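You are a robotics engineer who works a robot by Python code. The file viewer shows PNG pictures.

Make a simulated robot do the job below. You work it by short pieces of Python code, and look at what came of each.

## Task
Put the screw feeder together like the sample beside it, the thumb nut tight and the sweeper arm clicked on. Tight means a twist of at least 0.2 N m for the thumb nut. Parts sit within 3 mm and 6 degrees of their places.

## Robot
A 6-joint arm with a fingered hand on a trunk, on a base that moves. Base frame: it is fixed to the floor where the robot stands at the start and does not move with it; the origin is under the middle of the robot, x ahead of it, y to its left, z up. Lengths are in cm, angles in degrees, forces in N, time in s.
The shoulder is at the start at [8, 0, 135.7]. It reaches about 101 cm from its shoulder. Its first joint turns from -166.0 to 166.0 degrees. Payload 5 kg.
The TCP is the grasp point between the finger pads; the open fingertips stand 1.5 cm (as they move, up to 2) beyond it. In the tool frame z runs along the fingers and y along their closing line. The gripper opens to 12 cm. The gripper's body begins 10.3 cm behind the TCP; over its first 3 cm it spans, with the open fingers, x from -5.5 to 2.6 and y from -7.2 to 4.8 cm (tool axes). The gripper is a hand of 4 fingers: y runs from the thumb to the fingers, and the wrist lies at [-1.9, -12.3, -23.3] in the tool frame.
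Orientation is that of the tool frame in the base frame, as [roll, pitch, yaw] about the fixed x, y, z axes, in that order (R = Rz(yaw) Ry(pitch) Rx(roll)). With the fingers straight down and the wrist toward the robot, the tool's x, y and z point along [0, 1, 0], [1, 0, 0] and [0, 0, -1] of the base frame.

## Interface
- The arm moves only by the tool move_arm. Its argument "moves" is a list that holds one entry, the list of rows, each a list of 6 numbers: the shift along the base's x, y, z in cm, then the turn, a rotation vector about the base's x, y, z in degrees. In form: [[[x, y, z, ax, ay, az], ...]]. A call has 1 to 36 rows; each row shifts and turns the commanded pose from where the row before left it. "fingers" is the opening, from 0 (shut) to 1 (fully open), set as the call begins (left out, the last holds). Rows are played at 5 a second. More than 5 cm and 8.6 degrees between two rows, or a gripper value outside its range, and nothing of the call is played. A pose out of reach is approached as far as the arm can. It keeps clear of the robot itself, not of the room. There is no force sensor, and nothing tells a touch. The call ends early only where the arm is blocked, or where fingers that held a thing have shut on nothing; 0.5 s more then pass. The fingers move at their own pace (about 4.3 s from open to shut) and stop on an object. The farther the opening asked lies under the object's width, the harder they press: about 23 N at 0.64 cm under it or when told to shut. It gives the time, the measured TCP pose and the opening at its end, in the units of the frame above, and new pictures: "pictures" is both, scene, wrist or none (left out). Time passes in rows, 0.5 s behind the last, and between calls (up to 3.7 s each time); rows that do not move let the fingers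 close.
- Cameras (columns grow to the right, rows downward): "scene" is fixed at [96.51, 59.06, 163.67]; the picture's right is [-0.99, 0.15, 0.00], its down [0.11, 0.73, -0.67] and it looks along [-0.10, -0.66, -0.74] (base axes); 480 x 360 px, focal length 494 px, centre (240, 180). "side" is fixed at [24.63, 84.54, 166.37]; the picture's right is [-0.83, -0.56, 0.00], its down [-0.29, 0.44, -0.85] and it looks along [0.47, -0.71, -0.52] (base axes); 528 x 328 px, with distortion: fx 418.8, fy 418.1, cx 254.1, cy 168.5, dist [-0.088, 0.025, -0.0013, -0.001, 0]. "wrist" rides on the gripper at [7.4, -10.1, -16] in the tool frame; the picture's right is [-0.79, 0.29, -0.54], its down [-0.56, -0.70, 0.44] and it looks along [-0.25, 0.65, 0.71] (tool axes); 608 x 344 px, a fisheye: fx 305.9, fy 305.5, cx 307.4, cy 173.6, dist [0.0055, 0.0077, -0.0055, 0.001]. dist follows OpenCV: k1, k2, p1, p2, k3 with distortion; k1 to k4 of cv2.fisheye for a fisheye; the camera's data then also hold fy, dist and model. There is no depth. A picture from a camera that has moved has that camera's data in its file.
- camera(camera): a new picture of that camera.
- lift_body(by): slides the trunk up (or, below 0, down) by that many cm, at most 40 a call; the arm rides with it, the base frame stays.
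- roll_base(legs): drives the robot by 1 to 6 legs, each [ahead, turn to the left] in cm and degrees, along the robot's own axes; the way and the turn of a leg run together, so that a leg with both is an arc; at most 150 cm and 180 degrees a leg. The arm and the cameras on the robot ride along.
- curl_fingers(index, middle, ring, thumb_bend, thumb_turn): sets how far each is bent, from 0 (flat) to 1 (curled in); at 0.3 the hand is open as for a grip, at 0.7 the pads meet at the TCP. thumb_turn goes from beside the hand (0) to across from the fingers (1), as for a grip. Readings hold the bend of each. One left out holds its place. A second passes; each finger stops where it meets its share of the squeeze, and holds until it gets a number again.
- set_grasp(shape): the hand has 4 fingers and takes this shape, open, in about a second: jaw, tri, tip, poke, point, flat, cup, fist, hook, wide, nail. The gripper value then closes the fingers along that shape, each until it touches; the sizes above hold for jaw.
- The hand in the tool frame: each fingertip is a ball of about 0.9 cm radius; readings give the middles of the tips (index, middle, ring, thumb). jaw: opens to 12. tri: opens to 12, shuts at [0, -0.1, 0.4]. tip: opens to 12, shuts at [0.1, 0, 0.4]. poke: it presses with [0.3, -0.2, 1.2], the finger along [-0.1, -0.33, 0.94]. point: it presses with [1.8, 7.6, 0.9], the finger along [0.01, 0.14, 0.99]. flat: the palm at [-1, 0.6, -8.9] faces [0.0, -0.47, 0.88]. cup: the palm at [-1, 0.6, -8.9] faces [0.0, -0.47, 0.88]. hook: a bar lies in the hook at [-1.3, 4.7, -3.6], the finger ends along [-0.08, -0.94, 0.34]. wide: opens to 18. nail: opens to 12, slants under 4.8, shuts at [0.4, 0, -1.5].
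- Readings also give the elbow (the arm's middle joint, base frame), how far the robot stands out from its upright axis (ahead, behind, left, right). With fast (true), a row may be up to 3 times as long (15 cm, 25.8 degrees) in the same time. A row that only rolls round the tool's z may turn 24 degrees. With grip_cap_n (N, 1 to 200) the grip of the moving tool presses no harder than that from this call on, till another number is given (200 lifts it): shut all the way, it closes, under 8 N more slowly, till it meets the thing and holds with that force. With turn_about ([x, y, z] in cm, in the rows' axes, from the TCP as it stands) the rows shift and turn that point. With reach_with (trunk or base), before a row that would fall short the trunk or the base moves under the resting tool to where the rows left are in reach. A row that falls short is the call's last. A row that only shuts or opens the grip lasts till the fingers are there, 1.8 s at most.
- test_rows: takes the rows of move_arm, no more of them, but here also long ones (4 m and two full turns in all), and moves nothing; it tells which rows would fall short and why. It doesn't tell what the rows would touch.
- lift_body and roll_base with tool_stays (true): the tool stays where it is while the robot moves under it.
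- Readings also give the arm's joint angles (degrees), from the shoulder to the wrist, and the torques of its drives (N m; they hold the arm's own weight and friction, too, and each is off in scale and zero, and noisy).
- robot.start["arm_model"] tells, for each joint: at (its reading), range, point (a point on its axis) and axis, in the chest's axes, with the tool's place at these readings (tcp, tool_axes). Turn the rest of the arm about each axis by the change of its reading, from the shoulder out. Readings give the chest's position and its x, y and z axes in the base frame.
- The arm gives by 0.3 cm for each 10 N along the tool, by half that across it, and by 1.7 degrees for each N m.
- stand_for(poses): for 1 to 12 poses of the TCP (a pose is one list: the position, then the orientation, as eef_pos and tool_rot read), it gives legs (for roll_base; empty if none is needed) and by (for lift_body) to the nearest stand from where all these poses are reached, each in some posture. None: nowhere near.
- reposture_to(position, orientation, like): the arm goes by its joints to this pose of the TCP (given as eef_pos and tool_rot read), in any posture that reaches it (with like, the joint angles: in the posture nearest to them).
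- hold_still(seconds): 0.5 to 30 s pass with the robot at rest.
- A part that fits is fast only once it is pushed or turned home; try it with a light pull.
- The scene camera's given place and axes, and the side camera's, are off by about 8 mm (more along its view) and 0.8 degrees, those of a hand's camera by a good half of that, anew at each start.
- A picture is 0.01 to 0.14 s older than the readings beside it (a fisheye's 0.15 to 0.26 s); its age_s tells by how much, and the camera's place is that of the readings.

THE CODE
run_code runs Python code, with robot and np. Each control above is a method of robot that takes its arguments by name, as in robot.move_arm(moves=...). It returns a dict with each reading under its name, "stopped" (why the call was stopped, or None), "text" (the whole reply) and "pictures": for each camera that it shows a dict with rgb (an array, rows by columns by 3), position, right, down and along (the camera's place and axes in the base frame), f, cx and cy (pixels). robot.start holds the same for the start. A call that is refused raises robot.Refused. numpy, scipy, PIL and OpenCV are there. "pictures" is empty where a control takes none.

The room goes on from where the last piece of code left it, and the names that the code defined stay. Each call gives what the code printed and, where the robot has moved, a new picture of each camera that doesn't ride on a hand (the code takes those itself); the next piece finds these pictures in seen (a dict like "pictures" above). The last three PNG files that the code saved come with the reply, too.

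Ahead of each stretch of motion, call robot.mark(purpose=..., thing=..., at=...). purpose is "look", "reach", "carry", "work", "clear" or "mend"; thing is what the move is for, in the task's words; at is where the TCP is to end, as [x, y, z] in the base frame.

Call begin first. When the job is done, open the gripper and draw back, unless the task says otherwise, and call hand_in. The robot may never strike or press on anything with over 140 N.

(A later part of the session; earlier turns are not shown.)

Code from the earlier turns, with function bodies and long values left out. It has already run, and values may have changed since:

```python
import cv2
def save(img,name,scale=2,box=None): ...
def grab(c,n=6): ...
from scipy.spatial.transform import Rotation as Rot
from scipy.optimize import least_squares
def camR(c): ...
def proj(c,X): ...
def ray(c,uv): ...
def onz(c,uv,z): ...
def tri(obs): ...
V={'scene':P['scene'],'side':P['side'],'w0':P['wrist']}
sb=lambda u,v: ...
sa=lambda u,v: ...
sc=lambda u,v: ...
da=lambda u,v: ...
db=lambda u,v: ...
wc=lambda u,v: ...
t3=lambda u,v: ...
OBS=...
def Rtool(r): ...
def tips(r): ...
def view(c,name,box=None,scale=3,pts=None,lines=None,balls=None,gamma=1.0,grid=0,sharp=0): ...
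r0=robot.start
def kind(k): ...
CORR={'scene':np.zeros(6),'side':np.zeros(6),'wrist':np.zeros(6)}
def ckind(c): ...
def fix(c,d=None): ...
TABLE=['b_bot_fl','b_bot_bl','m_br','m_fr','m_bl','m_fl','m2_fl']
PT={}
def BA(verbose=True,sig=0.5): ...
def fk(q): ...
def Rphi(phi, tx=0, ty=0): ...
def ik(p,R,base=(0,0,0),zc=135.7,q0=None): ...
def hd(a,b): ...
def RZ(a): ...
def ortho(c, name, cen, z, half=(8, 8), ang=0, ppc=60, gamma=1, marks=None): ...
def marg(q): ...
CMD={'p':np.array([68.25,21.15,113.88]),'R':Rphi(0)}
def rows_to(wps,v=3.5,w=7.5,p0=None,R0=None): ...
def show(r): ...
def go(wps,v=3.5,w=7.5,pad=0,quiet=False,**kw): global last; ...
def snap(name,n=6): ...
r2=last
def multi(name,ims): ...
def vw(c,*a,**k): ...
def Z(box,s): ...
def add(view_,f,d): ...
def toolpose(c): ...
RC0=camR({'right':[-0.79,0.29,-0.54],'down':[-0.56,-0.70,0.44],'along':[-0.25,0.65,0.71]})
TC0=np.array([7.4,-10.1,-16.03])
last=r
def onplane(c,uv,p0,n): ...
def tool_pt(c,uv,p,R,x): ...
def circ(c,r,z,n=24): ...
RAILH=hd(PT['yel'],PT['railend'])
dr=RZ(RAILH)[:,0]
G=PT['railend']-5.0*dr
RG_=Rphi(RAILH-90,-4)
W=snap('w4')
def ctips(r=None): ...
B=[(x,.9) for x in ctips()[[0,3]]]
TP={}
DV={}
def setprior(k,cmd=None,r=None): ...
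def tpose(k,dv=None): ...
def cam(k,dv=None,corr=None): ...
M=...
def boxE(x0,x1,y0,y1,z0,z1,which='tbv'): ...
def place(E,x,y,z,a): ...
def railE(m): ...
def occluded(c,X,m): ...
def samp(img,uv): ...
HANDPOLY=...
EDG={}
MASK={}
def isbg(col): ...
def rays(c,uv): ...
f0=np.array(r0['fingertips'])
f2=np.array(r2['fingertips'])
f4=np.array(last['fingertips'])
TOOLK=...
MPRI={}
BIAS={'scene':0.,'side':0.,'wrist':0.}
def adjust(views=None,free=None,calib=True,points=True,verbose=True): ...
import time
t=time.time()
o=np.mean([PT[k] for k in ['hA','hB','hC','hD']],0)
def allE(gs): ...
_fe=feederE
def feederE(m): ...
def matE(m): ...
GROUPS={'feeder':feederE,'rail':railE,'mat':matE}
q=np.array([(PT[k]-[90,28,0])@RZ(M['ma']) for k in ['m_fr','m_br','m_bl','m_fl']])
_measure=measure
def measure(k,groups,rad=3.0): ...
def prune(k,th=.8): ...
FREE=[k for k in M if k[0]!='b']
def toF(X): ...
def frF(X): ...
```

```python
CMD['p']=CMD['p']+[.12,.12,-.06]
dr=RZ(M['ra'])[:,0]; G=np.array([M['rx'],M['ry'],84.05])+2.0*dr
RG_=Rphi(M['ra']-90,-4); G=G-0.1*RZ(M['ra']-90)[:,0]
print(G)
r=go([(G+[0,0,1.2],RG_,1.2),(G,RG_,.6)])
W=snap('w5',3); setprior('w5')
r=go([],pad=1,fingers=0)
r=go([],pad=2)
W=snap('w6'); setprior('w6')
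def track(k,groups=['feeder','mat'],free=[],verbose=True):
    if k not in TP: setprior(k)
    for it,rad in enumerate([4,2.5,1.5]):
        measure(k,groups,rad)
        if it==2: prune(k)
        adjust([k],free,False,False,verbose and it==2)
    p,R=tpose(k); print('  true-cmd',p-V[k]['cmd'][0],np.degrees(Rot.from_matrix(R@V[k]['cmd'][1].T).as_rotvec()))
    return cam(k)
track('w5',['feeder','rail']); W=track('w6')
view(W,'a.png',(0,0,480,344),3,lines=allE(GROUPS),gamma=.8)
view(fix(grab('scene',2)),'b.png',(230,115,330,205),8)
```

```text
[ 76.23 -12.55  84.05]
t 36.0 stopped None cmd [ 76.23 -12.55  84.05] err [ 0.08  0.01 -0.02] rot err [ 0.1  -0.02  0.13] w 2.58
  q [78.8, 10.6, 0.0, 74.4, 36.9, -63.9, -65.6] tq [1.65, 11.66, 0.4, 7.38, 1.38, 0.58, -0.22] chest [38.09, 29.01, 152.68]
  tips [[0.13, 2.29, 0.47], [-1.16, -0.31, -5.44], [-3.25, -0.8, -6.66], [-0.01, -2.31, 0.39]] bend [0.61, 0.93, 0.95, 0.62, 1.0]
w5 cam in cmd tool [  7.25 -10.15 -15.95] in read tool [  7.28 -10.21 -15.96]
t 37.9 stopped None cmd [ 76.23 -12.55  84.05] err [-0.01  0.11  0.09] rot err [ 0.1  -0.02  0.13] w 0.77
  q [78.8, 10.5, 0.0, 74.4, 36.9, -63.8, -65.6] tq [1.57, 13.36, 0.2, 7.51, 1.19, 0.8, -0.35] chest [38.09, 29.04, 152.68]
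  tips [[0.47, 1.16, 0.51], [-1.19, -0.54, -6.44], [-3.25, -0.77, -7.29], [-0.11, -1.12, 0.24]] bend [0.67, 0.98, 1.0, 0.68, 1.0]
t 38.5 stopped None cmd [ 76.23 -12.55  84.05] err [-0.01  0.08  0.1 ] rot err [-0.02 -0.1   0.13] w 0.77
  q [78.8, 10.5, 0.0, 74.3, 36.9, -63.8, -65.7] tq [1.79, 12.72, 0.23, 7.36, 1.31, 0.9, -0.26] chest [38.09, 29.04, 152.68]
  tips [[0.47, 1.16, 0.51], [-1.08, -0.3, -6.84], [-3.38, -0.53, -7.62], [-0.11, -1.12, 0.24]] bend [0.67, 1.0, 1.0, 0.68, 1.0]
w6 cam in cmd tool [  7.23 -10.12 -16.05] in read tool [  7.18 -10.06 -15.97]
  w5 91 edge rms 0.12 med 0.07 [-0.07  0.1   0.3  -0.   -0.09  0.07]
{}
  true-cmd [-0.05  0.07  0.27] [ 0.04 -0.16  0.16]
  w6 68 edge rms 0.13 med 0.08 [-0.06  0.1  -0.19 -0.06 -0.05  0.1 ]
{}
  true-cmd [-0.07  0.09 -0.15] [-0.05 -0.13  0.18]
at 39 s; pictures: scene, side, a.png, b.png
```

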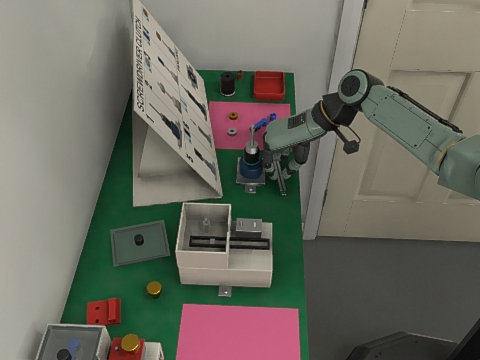

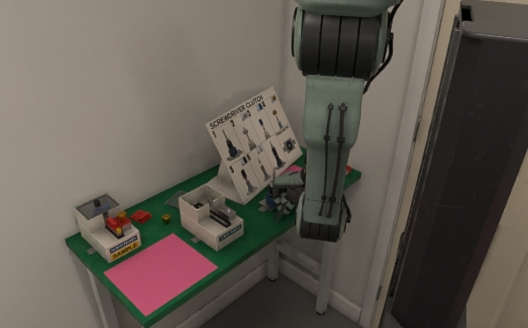

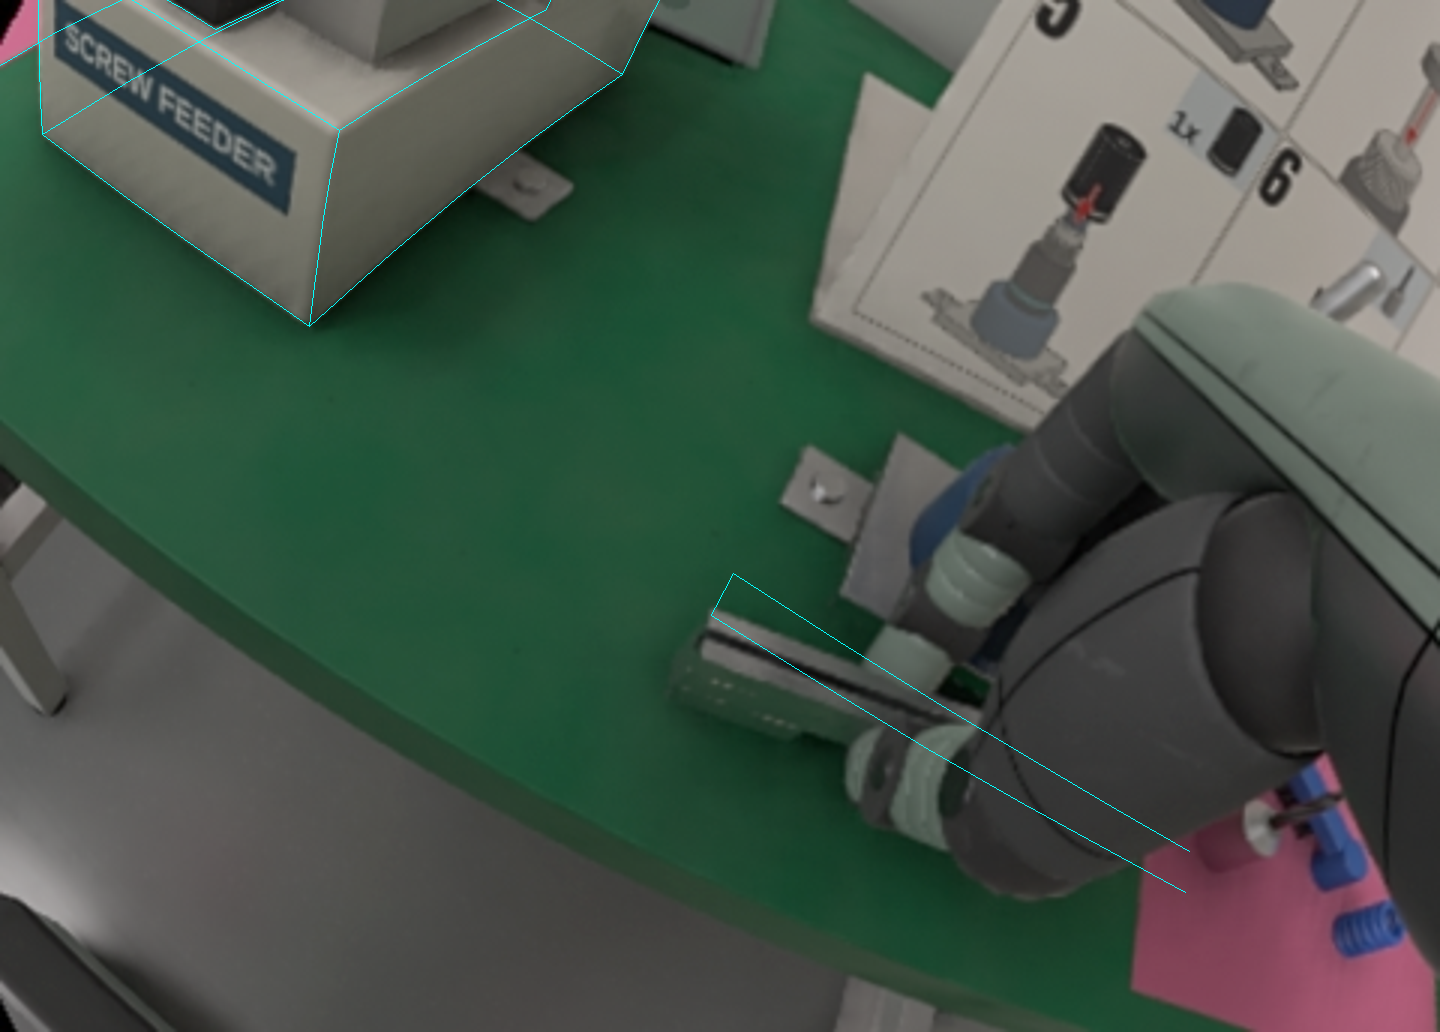

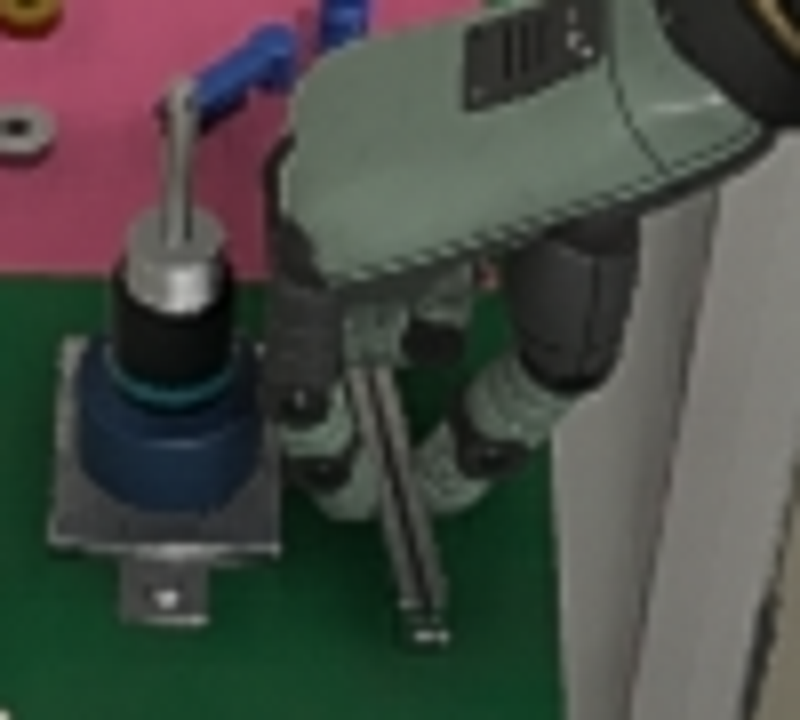

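```python
robot.mark(purpose='carry',thing='rail',at=list(frF([-2.5,0,8])))
r=go([(CMD['p']+[0,0,1],None,.5),(CMD['p']+[-.2,.3,5],None,1.0)])
snap('w7'); W=track('w7'); V['scene7']=grab('scene',3); V['side7']=grab('side',3)
multi('a.png',[vw(cam('w6'),(200,160,360,300),5,gamma=.7),vw(W,(200,160,360,300),5,gamma=.7)])
multi('b.png',[vw(fix(V['scene7']),(240,115,320,205),9),vw(fix(V['side7']),(250,160,320,225),11,gamma=.6)])
BASE=(38.09,29.02,10.27); ZC=152.68
for z in [90,96,98]:
    print(ik(frF([-2.5,0,z-82]),Rphi(-115,-4),BASE,ZC,q0=[30,20,0,80,0,-90,40])[:2])
```

```text
t 40.3 stopped None cmd [ 76.03 -12.25  89.05] err [-0.03  0.15  0.01] rot err [-0.   -0.    0.13] w 0.76
  q [78.9, 8.8, 0.0, 85.1, 34.8, -71.3, -60.0] tq [1.71, 13.18, 0.42, 7.49, 1.74, 0.83, -0.28] chest [38.1, 29.02, 152.67]
  tips [[0.47, 1.16, 0.51], [-1.13, -0.31, -6.89], [-3.37, -0.45, -7.85], [0.21, -1.2, 0.34]] bend [0.67, 1.0, 1.0, 0.68, 1.0]
w7 cam in cmd tool [  7.41 -10.27 -16.02] in read tool [  7.3  -10.19 -16.  ]
  w7 101 edge rms 0.12 med 0.07 [-0.   -0.01 -0.36  0.01 -0.09  0.08]
{}
  true-cmd [-0.05  0.04 -0.36] [-0.01 -0.1   0.14]
(array([ 21.56,  19.14,   0.  ,  72.16, -40.32, -99.93,  99.59]), np.float64(1.6738379205713898e-14))
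(array([  21.56,   19.11,    0.  ,   82.26,  -41.94, -107.53,   92.77]), np.float64(2.7604845960455396e-14))
(array([  21.56,   19.44,    0.  ,   85.13,  -42.67, -109.9 ,   90.49]), np.float64(2.7814141892251757e-14))
at 40 s; pictures: scene, side, a.png, b.png
```

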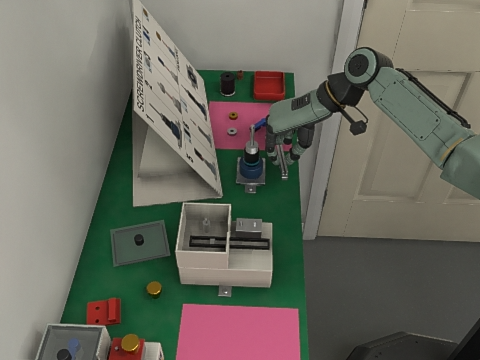

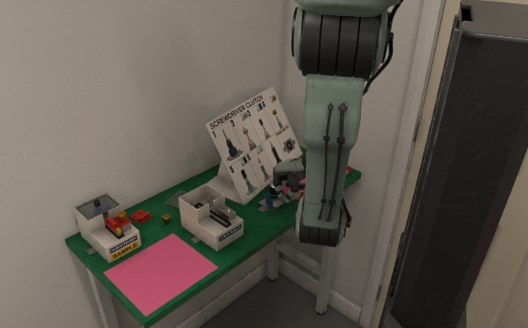

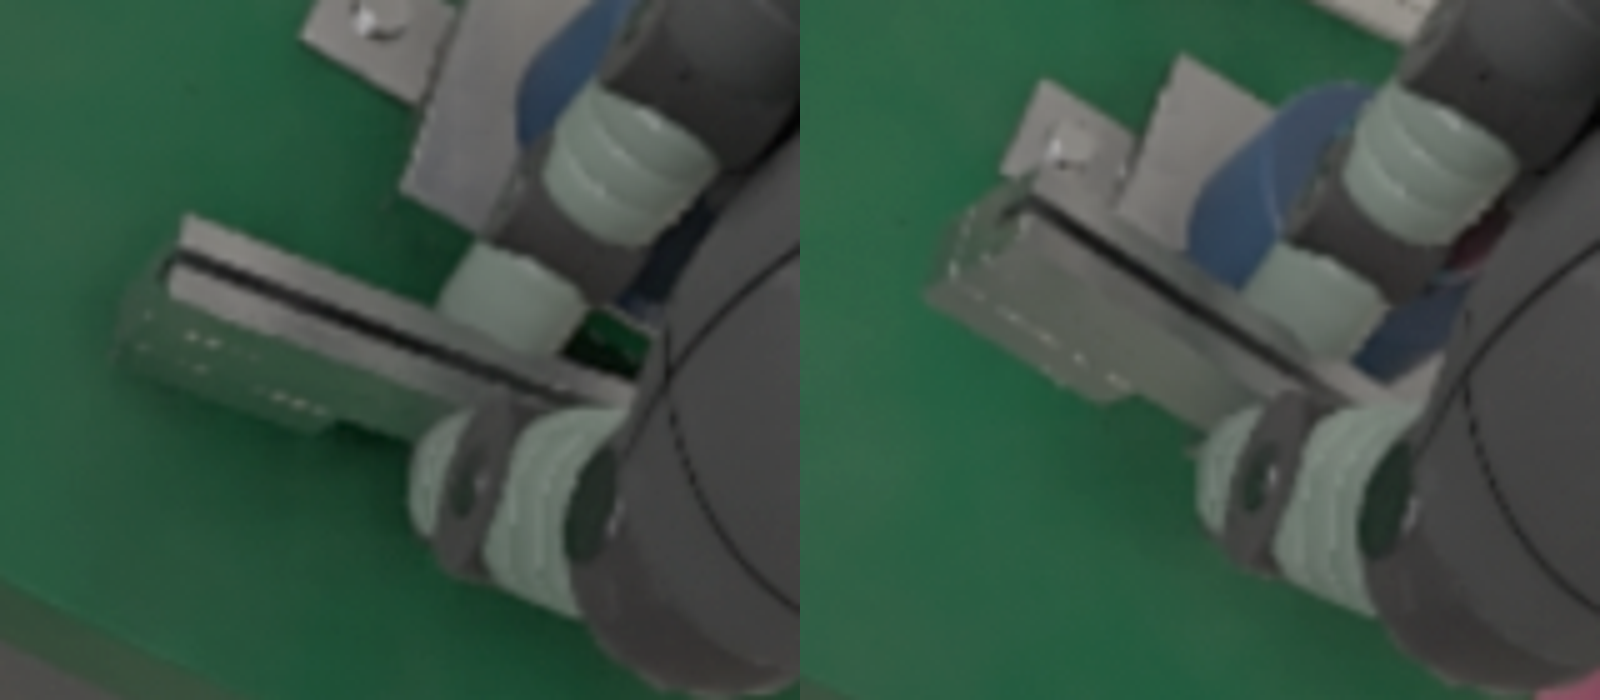

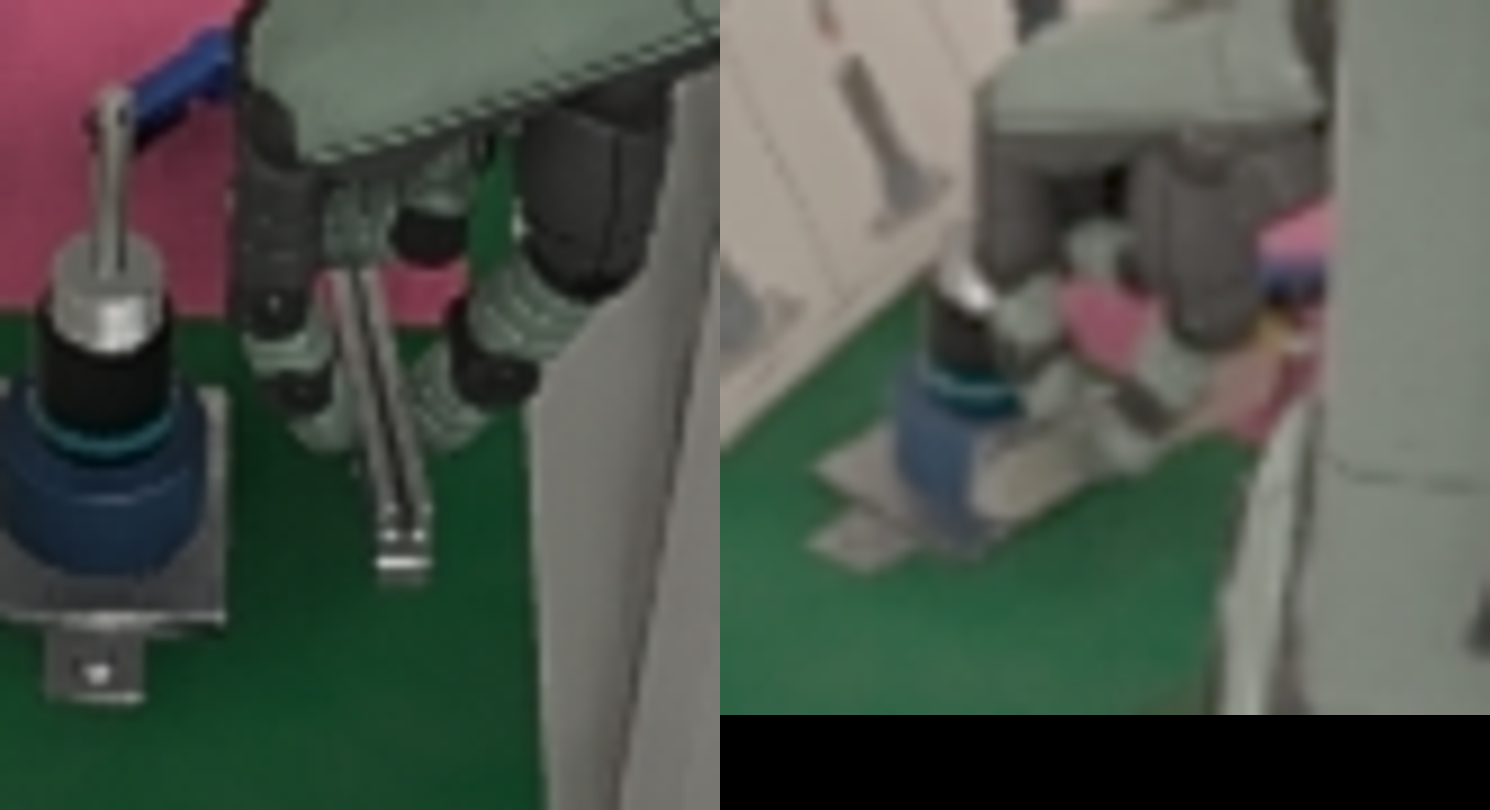

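```python
old=V['w7']['rgb'].copy(); oldp=V['w7']['position']
snap('w7'); print(V['w7']['position']-oldp, np.abs(old.astype(float)-V['w7']['rgb']).mean(), V['w7']['age_s'])
setprior('w7'); W=track('w7'); V['scene7']=grab('scene',3); V['side7']=grab('side',3)
multi('a.png',[vw(dict(W,rgb=old),(200,160,360,300),5,gamma=.7),vw(W,(200,160,360,300),5,gamma=.7)])
print([ (k,round(V[k]['sd'],2)) for k in V if k[0]=='w'])
```

```text
w7 cam in cmd tool [  7.41 -10.27 -16.02] in read tool [  7.3  -10.19 -16.  ]
[0. 0. 0.] 1.8997778330273358 0.259
  w7 101 edge rms 0.12 med 0.07 [-0.   -0.02 -0.37  0.03 -0.1   0.09]
{}
  true-cmd [-0.05  0.04 -0.37] [ 0.   -0.1   0.15]
[('w0', np.float64(4.7)), ('w1', np.float64(3.35)), ('w2', np.float64(5.17)), ('w3', np.float64(3.54)), ('w4', np.float64(2.94)), ('w5', np.float64(2.42)), ('w6', np.float64(2.22)), ('w7', np.float64(3.51))]
at 40 s; pictures: a.png
```

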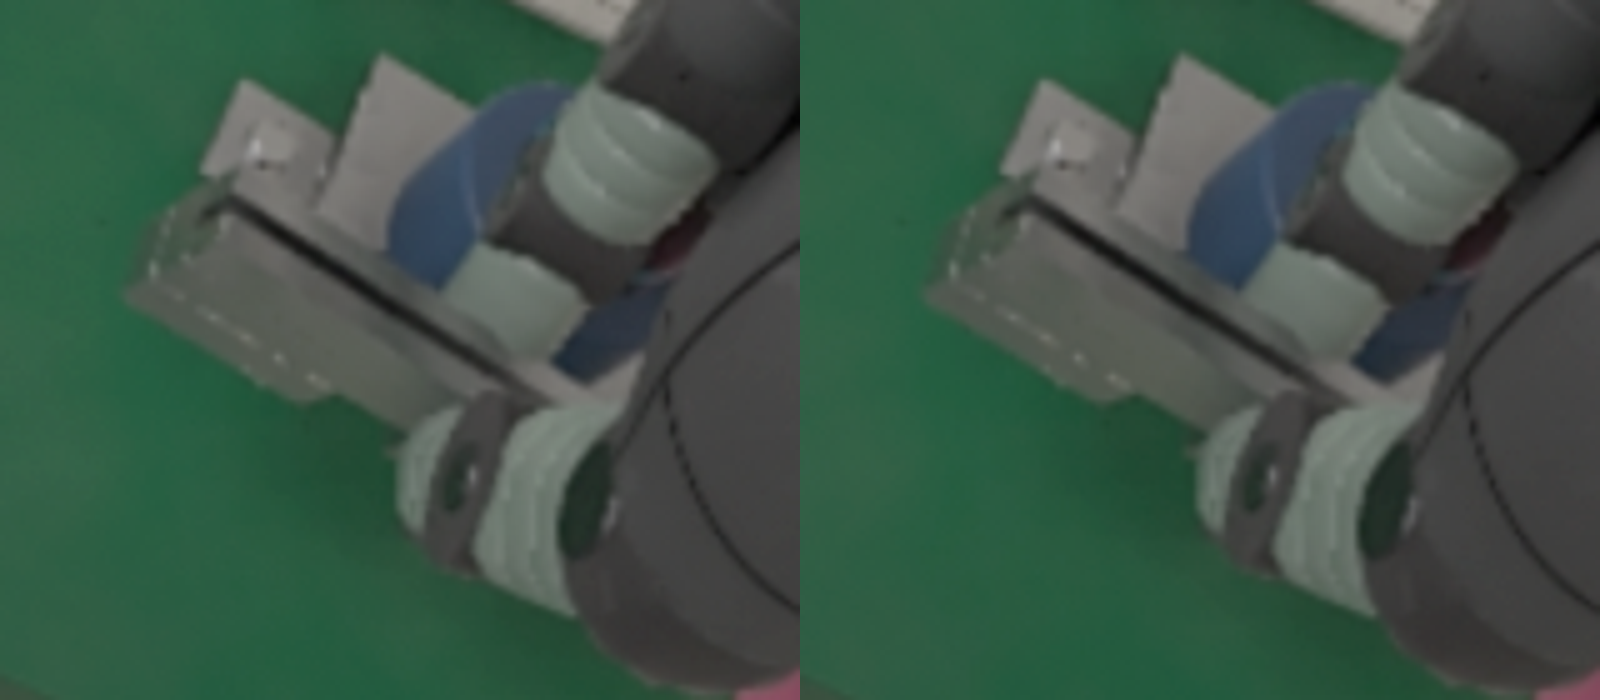

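```python
SD={'w4':[.2,.2,.6,.2,.2,.2],'w5':[.12,.12,.5,.15,.15,.15],'w7':[.12,.12,.5,.15,.15,.15]}
def adjust(views=None,free=None,calib=True,points=True,verbose=True):
    wv=list(TP) if views is None else views; free=list(M) if free is None else free
    keys=[k for k in OBS if len(OBS[k])>1] if points else []
    for k in keys: PT[k]=tri([(cam(c),np.array(uv)) for c,uv in OBS[k].items()])[0]
    x0=np.concatenate([CORR['scene'],CORR['side'],CORR['wrist']]*calib+[DV[k] for k in wv]+[[M[k] for k in free]]+[PT[k] for k in keys])
    byv={}
    for i,k in enumerate(keys):
        for c,uv in OBS[k].items(): byv.setdefault(c,[]).append((i,uv))
    ev=[k for k in EDG if EDG[k] and (calib or k in wv or not wv)]
    ER={k:rays(cam(k),[o[2] for o in EDG[k]]) for k in ev}; gs=set(o[0] for k in ev for o in EDG[k])
    def un(x):
        i=0; corr=CORR
        if calib: corr={'scene':x[:6],'side':x[6:12],'wrist':x[12:18]}; i=18
        dv=dict(DV); dv.update({k:x[i+6*j:i+6*j+6] for j,k in enumerate(wv)}); i+=6*len(wv)
        m=dict(M); m.update(zip(free,x[i:i+len(free)])); i+=len(free)
        return corr,dv,m,x[i:].reshape(-1,3)
    def f(x,rep=False):
        corr,dv,m,X=un(x); C={k:cam(k,dv.get(k),corr) for k in set(byv)|set(ev)|(set(t[0] for t in TOOLK) if calib else set())}
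        res=[dv[k]/SD.get(k,[.08,.08,.08,.1,.1,.1]) for k in wv]
        res+=[[(m[k]-MPRI.get(k,(M[k],1))[0])/MPRI.get(k,(M[k],1))[1] for k in free]]
        if calib:
            res+=[x[:6]/[.6,.6,1.2,.6,.6,.6],x[6:12]/[.6,.6,1.2,.6,.6,.6],x[12:18]/[.3,.3,.5,.4,.4,.4]]
            for c,Xt,uv,s,w in TOOLK:
                p,R=tpose(w,dv[w]); res.append((proj(C[c],p+R@Xt)[0]-uv)/s)
        for c,L in byv.items(): res.append(((proj(C[c],X[[i for i,_ in L]])-np.array([uv for _,uv in L]))/.5).ravel())
        if keys: res.append((X[[keys.index(k) for k in TABLE],2]-m['zt'])/.08)
        GE={g:GROUPS[g](m)[0] for g in gs}
        for k in ev:
            e=np.array([GE[o[0]][o[1]] for o in EDG[k]])-C[k]['position']; n=np.cross(e[:,0],e[:,1]); n/=np.linalg.norm(n,axis=1)[:,None]
            d=np.sum((n@camR(C[k]))*ER[k],1)*C[k]['f']
            if rep: print(' ',k,len(d),'edge rms',round(float(np.sqrt(np.mean(d**2))),2),dv.get(k))
            res.append(d/.35)
        return np.concatenate(res)
    s=least_squares(f,x0,loss='soft_l1',f_scale=1.5,max_nfev=12)
    corr,dv,m,X=un(s.x); CORR.update(corr); DV.update(dv); M.update(m); PT.update(zip(keys,X))
    if verbose:
        f(s.x,True)
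        if free: print({k:round(float(M[k]),2) for k in free})
        if calib: print(CORR)
TOOLK=[t for t in TOOLK if not (t[4]=='w4' and t[0]=='scene')]
add('w6',t3,{'ctab':(826,490),'cpl1':(900,433),'cpl2':(839,594),'lid1':(759,68)})
add('w7',Z((200,160),5),{'ctab':(268,150),'cpl1':(383,52)})
adjust(free=FREE)
def fitpose(pts,lines,x0,prior=None):
    # pts: (cam,model point,uv,sd); lines: (cam,a,b,uv,sd); pose = position + euler xyz
    def f(x):
        R=Rot.from_euler('xyz',x[3:],degrees=True).as_matrix(); res=[]
        for c,X,uv,s in pts: res+=list((proj(c,x[:3]+R@np.array(X,float))[0]-uv)/s)
        for c,a,b,uv,s in lines:
            n=np.cross(x[:3]+R@np.array(a,float)-c['position'],x[:3]+R@np.array(b,float)-c['position']); res.append(n@ray(c,uv)/np.linalg.norm(n)*c['f']/s)
        if prior: res+=list(prior(x[:3],R))
        return res
    s=least_squares(f,x0); print('pose',s.x,'sd',np.sqrt(np.diag(np.linalg.pinv(s.jac.T@s.jac))),'\n res',np.round(s.fun,1))
    return s.x[:3],Rot.from_euler('xyz',s.x[3:],degrees=True).as_matrix()
f=Z((200,160),5); W6=cam('w6')
a=onz(W6,f(175,256),M['zt']+2); b=onz(W6,f(570,398),M['zt']+2); h=hd(b,a); print(a,h)
for uv in [(315,433),(112,360)]: print((onz(W6,f(*uv),M['zt'])-a)@RZ(h))
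def camat(k,p,R):
    o=dict(V[k]); o['position']=p+R@TC0; o['right'],o['down'],o['along']=(R@RC0).T; return fix(o)
Wc=camat('w7',CMD['p'],CMD['R']); S=cam('scene7'); g=Z((240,115),9)
mid=ctips()[[0,3]].mean(0)
pr,Rr=fitpose([(Wc,(7,0,2),f(222,199),1),(Wc,(7,.6,0),f(125,296),.7),(Wc,(3.7,.6,0),f(308,404),2),(S,(7,0,2),g(407,520),.7),(S,(7,0,0),g(402,585),.5)],
 [(Wc,(7,0,2),(0,0,2),f(250,216),.3),(Wc,(7,0,2),(0,0,2),f(520,388),.3),(Wc,(7,.6,0),(0,.6,0),f(303,403),.4),(S,(7,0,2),(0,0,2),g(352,272),.25),(S,(7,0,2),(0,0,2),g(403,505),.25)],
 [76,-14,87,0,-5,88],lambda p,R:[((mid-p)@R)[1]/.1])
def wire(p,R,E): return list(np.array(E,float)@R.T+p)
RW=boxE(-7,7,-.6,.6,0,2)+boxE(-7,-6,-.6,.6,2,2.6,'tv')
multi('a.png',[vw(Wc,(200,160,360,300),5,gamma=.7,lines=wire(pr,Rr,RW)),vw(cam('side7'),(250,160,320,225),11,gamma=.6,lines=wire(pr,Rr,RW))])
print((ctips()-pr)@Rr)
```

```text
scene 163 edge rms 0.2 None
  side 101 edge rms 0.1 None
  w0 119 edge rms 0.14 [ 0.03 -0.09  0.11 -0.06 -0.02 -0.12]
  w2 208 edge rms 0.15 [ 0.02 -0.04 -0.03  0.    0.06 -0.01]
  w4 122 edge rms 0.13 [0.01 0.13 0.17 0.21 0.03 0.01]
  w5 91 edge rms 0.11 [-0.05  0.08  0.44 -0.   -0.05  0.03]
  w6 68 edge rms 0.12 [-0.03  0.09 -0.08 -0.01 -0.01  0.06]
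  w7 101 edge rms 0.11 [ 0.02 -0.02 -0.26  0.1  -0.08  0.03]
{'fx': 94.41, 'fy': 6.55, 'fa': -10.62, 'zt': 82.09, 'hu': 4.48, 'hv': 5.44, 'uf': -12.4, 'hb': 5.87, 'hh': 10.98, 'cu0': -11.82, 'cu1': 2.87, 'cv': 1.0, 'ch': 0.84, 'rx': 75.92, 'ry': -14.53, 'ra': 76.59, 'rl': 7.02, 'rw': 0.62, 'rh': 2.01, 'mu0': -9.2, 'mu1': 11.82, 'mv0': -10.83, 'mv1': 13.21, 'ma': -10.7}
{'scene': array([ 0.29, -0.09, -0.9 , -0.05, -0.01, -0.8 ]), 'side': array([ 0.52, -0.06, -0.06,  0.09,  0.39,  0.04]), 'wrist': array([ 0.52, -0.29, -0.14, -0.01, -0.1 ,  0.82])}
[76.49 -7.5  84.09] 90.00614751194324
[-3.03  0.69 -2.  ]
[-0.03  0.64 -2.  ]
pose [ 75.99 -13.8   86.78   2.36 -11.9   84.55] sd [0.04 0.05 0.05 1.07 0.56 0.34] 
 res [ 0.2 -0.  -1.5 -0.3  1.2  0.9 -0.8 -2.1 -0.2 -1.7 -0.4  0.1 -0.  -0.2  0.5  1.1]
[[ 2.19 -1.08  1.47]
 [ 2.41  1.41  8.76]
 [ 0.46  1.98 10.12]
 [ 2.26  1.3   1.36]]
at 40 s; pictures: a.png
```

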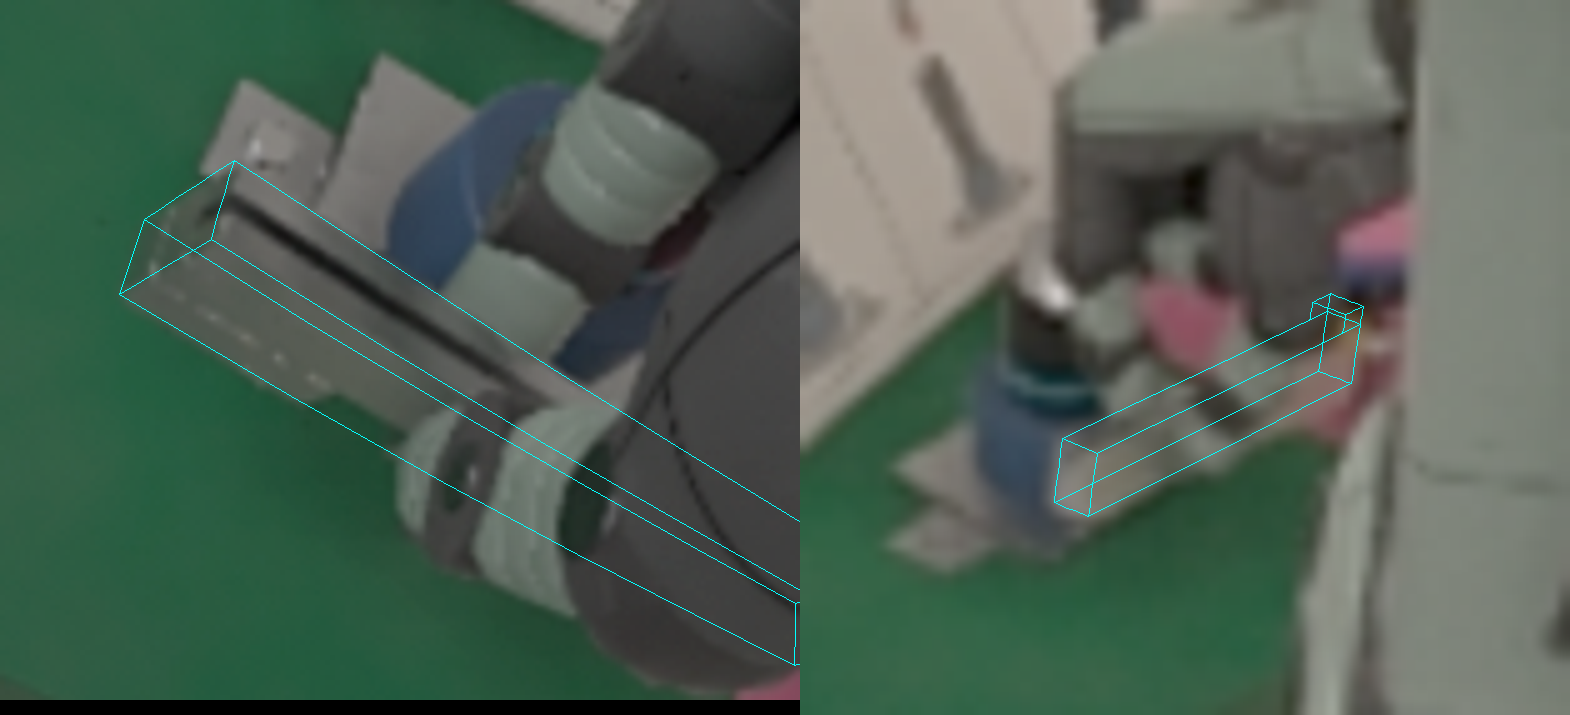

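```python
last=robot.hold_still(seconds=1); show(last)
snap('w8'); W=track('w8'); V['scene8']=grab('scene',3); V['side8']=grab('side',3)
multi('a.png',[vw(camat('w8',CMD['p'],CMD['R']),(200,160,360,300),5,gamma=.7,lines=wire(pr,Rr,RW)),vw(cam('side8'),(250,160,320,225),11,gamma=.6,lines=wire(pr,Rr,RW))])
```

```text
t 41.3 stopped None cmd [ 76.03 -12.25  89.05] err [-0.01  0.13 -0.01] rot err [ 0.1  -0.02  0.13] w 0.76
  q [78.9, 8.9, 0.0, 85.0, 34.8, -71.3, -60.0] tq [1.53, 12.3, 0.47, 7.83, 1.67, 0.82, -0.26] chest [38.11, 29.0, 152.68]
  tips [[0.47, 1.16, 0.51], [-1.13, -0.31, -6.89], [-3.37, -0.45, -7.85], [0.38, -1.13, 0.29]] bend [0.67, 1.0, 1.0, 0.68, 1.0]
w8 cam in cmd tool [  7.38 -10.25 -16.  ] in read tool [  7.31 -10.2  -16.  ]
  w8 105 edge rms 0.13 [-0.06  0.07  0.05  0.05 -0.04  0.03]
  true-cmd [-0.1   0.11  0.04] [ 0.08 -0.05  0.11]
at 41 s; pictures: scene, side, a.png
```

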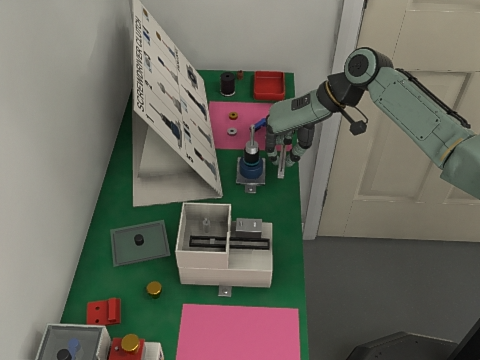

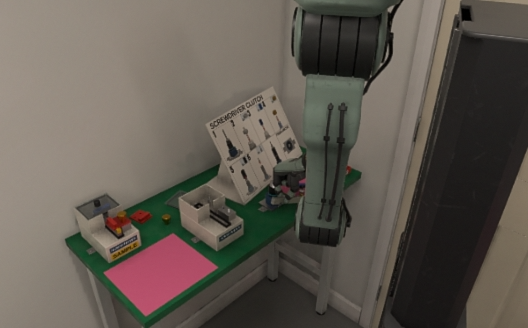

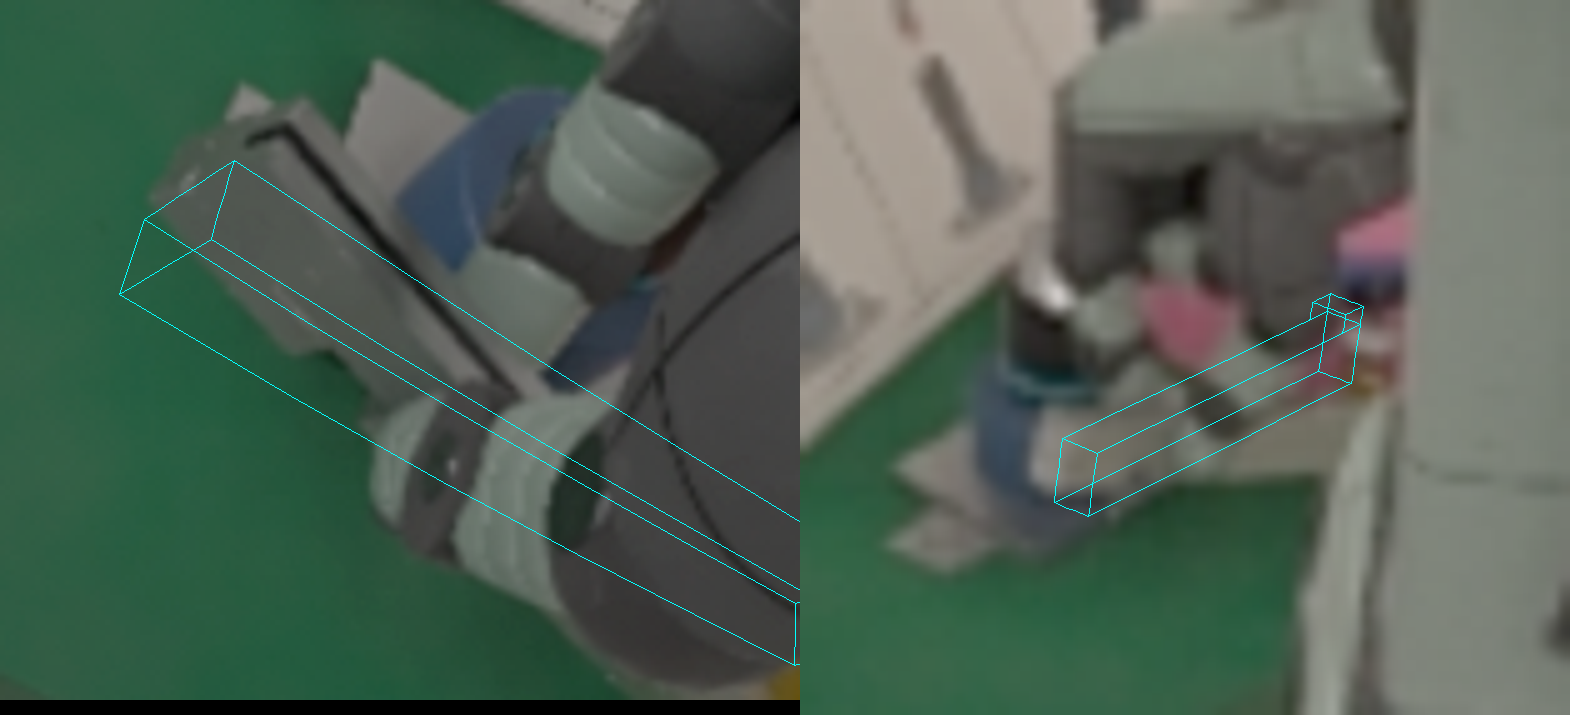

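```python
G2=G+4.0*RZ(76.6)[:,0]-0.7*RZ(-13.4)[:,0]; G2[2]=84.0
robot.mark(purpose='mend',thing='rail',at=list(G2))
r=go([(G2+[-.1,-.5,.8],None,1.5),(G2,None,.5)],pad=1)
snap('w9',3); W9=track('w9')
r=go([],pad=1,fingers=0.3)
r=go([],pad=1)
snap('w10',4); W=track('w10'); V['scene10']=grab('scene',2)
multi('a.png',[vw(W9,(200,160,360,300),5,gamma=.7),vw(W,(200,160,360,300),5,gamma=.7)])
view(cam('scene10'),'b.png',(230,105,330,215),8)
```

```text
t 43.1 stopped None cmd [76.47 -8.49 84.  ] err [ 0.13  0.03 -0.1 ] rot err [-0.1   0.02  0.13] w 0.76
  q [76.4, 5.0, 0.0, 81.5, 35.6, -63.6, -62.5] tq [0.94, 9.05, 0.46, 6.76, 1.53, 0.22, -0.11] chest [38.09, 29.01, 152.68]
  tips [[0.47, 1.16, 0.51], [-1.13, -0.31, -6.89], [-3.37, -0.45, -7.85], [0.31, -1.16, 0.35]] bend [0.67, 1.0, 1.0, 0.68, 1.0]
w9 cam in cmd tool [  7.42 -10.2  -16.02] in read tool [  7.36 -10.29 -16.14]
  w9 85 edge rms 0.15 [-0.09 -0.01  0.09  0.04  0.01 -0.02]
  true-cmd [-0.07  0.    0.07] [-0.04 -0.    0.06]
t 44.8 stopped None cmd [76.47 -8.49 84.  ] err [0.07 0.08 0.08] rot err [-0.   -0.    0.13] w 3.72
  q [76.4, 5.1, 0.0, 81.3, 35.7, -63.6, -62.5] tq [1.28, 10.2, 0.65, 7.74, 1.28, 0.62, -0.27] chest [38.09, 29.03, 152.68]
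  tips [[0.05, 2.68, 0.48], [-1.13, -0.44, -5.85], [-3.27, -0.9, -6.57], [0.02, -2.74, 0.27]] bend [0.57, 0.94, 0.95, 0.57, 1.0]
t 45.1 stopped None cmd [76.47 -8.49 84.  ] err [0.07 0.08 0.08] rot err [-0.   -0.    0.13] w 3.67
  q [76.4, 5.0, 0.0, 81.3, 35.7, -63.6, -62.5] tq [1.51, 10.17, 0.33, 7.59, 1.32, 0.64, -0.26] chest [38.09, 29.03, 152.68]
  tips [[0.05, 2.68, 0.48], [-1.07, -0.41, -5.77], [-3.32, -0.82, -6.53], [0.02, -2.74, 0.27]] bend [0.57, 0.93, 0.95, 0.57, 1.0]
w10 cam in cmd tool [  7.43 -10.2  -15.97] in read tool [  7.36 -10.23 -15.89]
  w10 84 edge rms 0.15 [-0.05  0.02 -0.03  0.06 -0.03  0.02]
  true-cmd [-0.04  0.06 -0.02] [ 0.04 -0.06  0.1 ]
at 45 s; pictures: scene, side, a.png, b.png
```

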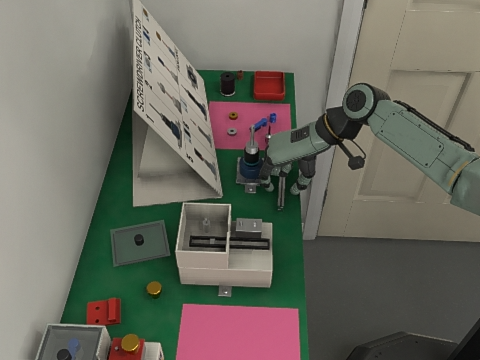

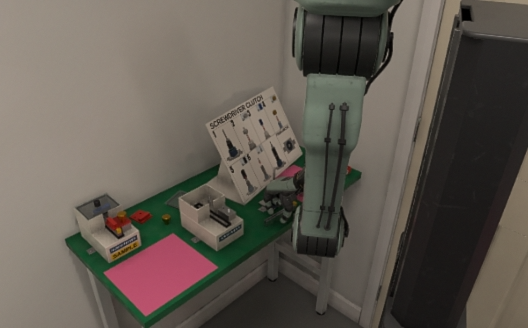

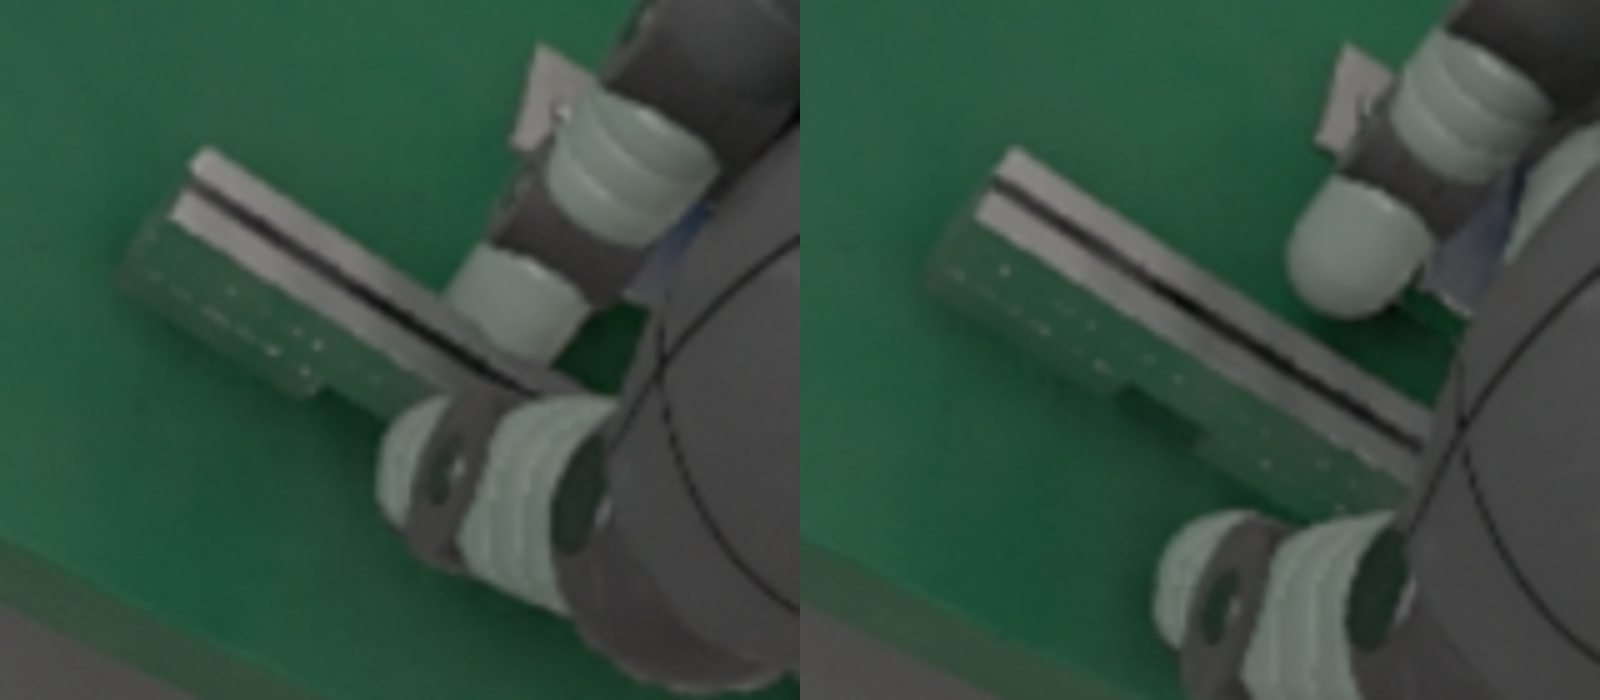

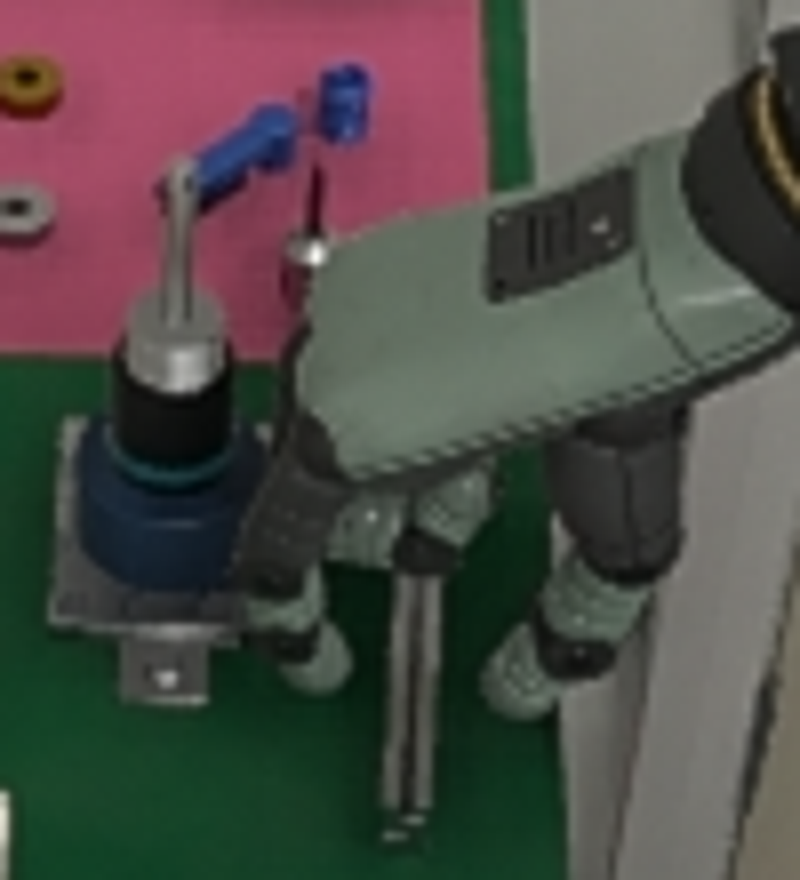

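```python
def rail2E(m):
    e=boxE(-m['rl'],m['rl'],-m['rw'],m['rw'],0,m['rh'],'t')[:3]
    return place(e,m['r2x'],m['r2y'],m['zt'],m['r2a']),['rail']*3
GROUPS['rail2']=rail2E
f=Z((200,160),5); a=onz(W,f(195,181),M['zt']+2); b=onz(W,f(615,445),M['zt']+2); h=hd(b,a)
M['r2x'],M['r2y']=(a-7*RZ(h)[:,0])[:2]; M['r2a']=h
measure('w10',['feeder','rail2'],1.5); adjust(['w10'],['r2x','r2y','r2a'],False,False)
h=M['r2a']; G=np.array([M['r2x'],M['r2y'],84.0])-2.65*RZ(h)[:,0]; RG_=Rphi(h-90,-4,9); print(G)
robot.mark(purpose='mend',thing='rail',at=list(G))
r=go([(CMD['p']+[-.3,0,3.2],RG_,1.2)])
last=robot.set_grasp(shape='jaw')
r=go([],pad=1,fingers=0.25)
r=go([(G+[-.1,0,2.6],None,1.2)],pad=1)
snap('w11',3); W=track('w11')
view(W,'a.png',(150,100,450,344),4,gamma=.7,lines=allE(['rail2']))
view(fix(grab('scene',2)),'b.png',(230,105,330,215),8)
```

```text
w10 97 edge rms 0.18 [-0.03  0.03 -0.03 -0.04  0.   -0.01]
{'r2x': 76.16, 'r2y': -10.27, 'r2a': 76.0}
[ 75.52 -12.84  84.  ]
t 46.2 stopped None cmd [76.17 -8.49 87.2 ] err [ 0.01  0.14 -0.03] rot err [-0.31 -0.02  0.19] w 3.67
  q [79.3, 8.0, 0.0, 82.1, 39.0, -73.7, -57.7] tq [1.77, 11.48, 0.82, 6.83, 1.35, 0.4, -0.3] chest [38.08, 29.01, 152.67]
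  tips [[0.05, 2.68, 0.48], [-1.13, -0.5, -5.55], [-3.32, -0.82, -6.53], [0.02, -2.74, 0.27]] bend [0.57, 0.93, 0.95, 0.57, 1.0]
t 49.6 stopped None cmd [76.17 -8.49 87.2 ] err [0.06 0.08 0.11] rot err [-0.29  0.07  0.2 ] w 2.98
  q [79.3, 8.2, 0.0, 82.0, 38.9, -73.9, -57.5] tq [1.09, 10.72, 0.4, 7.31, 1.59, 0.44, -0.21] chest [37.88, 29.08, 152.63]
  tips [[0.81, 2.43, 0.49], [-1.47, 2.42, 0.5], [-3.64, 2.48, 0.05], [0.04, -2.43, 0.26]] bend [0.6, 0.6, 0.6, 0.6, 1.0]
t 51.0 stopped None cmd [ 75.42 -12.84  86.6 ] err [-0.14  0.01  0.06] rot err [-0.22 -0.05 -0.11] w 2.98
  q [82.3, 14.2, 0.0, 72.8, 40.2, -73.2, -61.9] tq [-0.94, 14.96, 0.63, 6.94, 2.68, 0.31, -0.24] chest [37.89, 29.02, 152.69]
  tips [[0.81, 2.43, 0.49], [-1.56, 2.38, 0.51], [-3.64, 2.48, 0.05], [-0.05, -2.43, 0.35]] bend [0.6, 0.6, 0.6, 0.6, 1.0]
w11 cam in cmd tool [  7.34 -10.29 -16.09] in read tool [  7.28 -10.14 -16.06]
  w11 106 edge rms 0.15 [-0.11 -0.13 -0.01  0.04 -0.17  0.03]
  true-cmd [-0.21 -0.16  0.03] [-0.13 -0.23 -0.09]
at 51 s; pictures: scene, side, a.png, b.png
```

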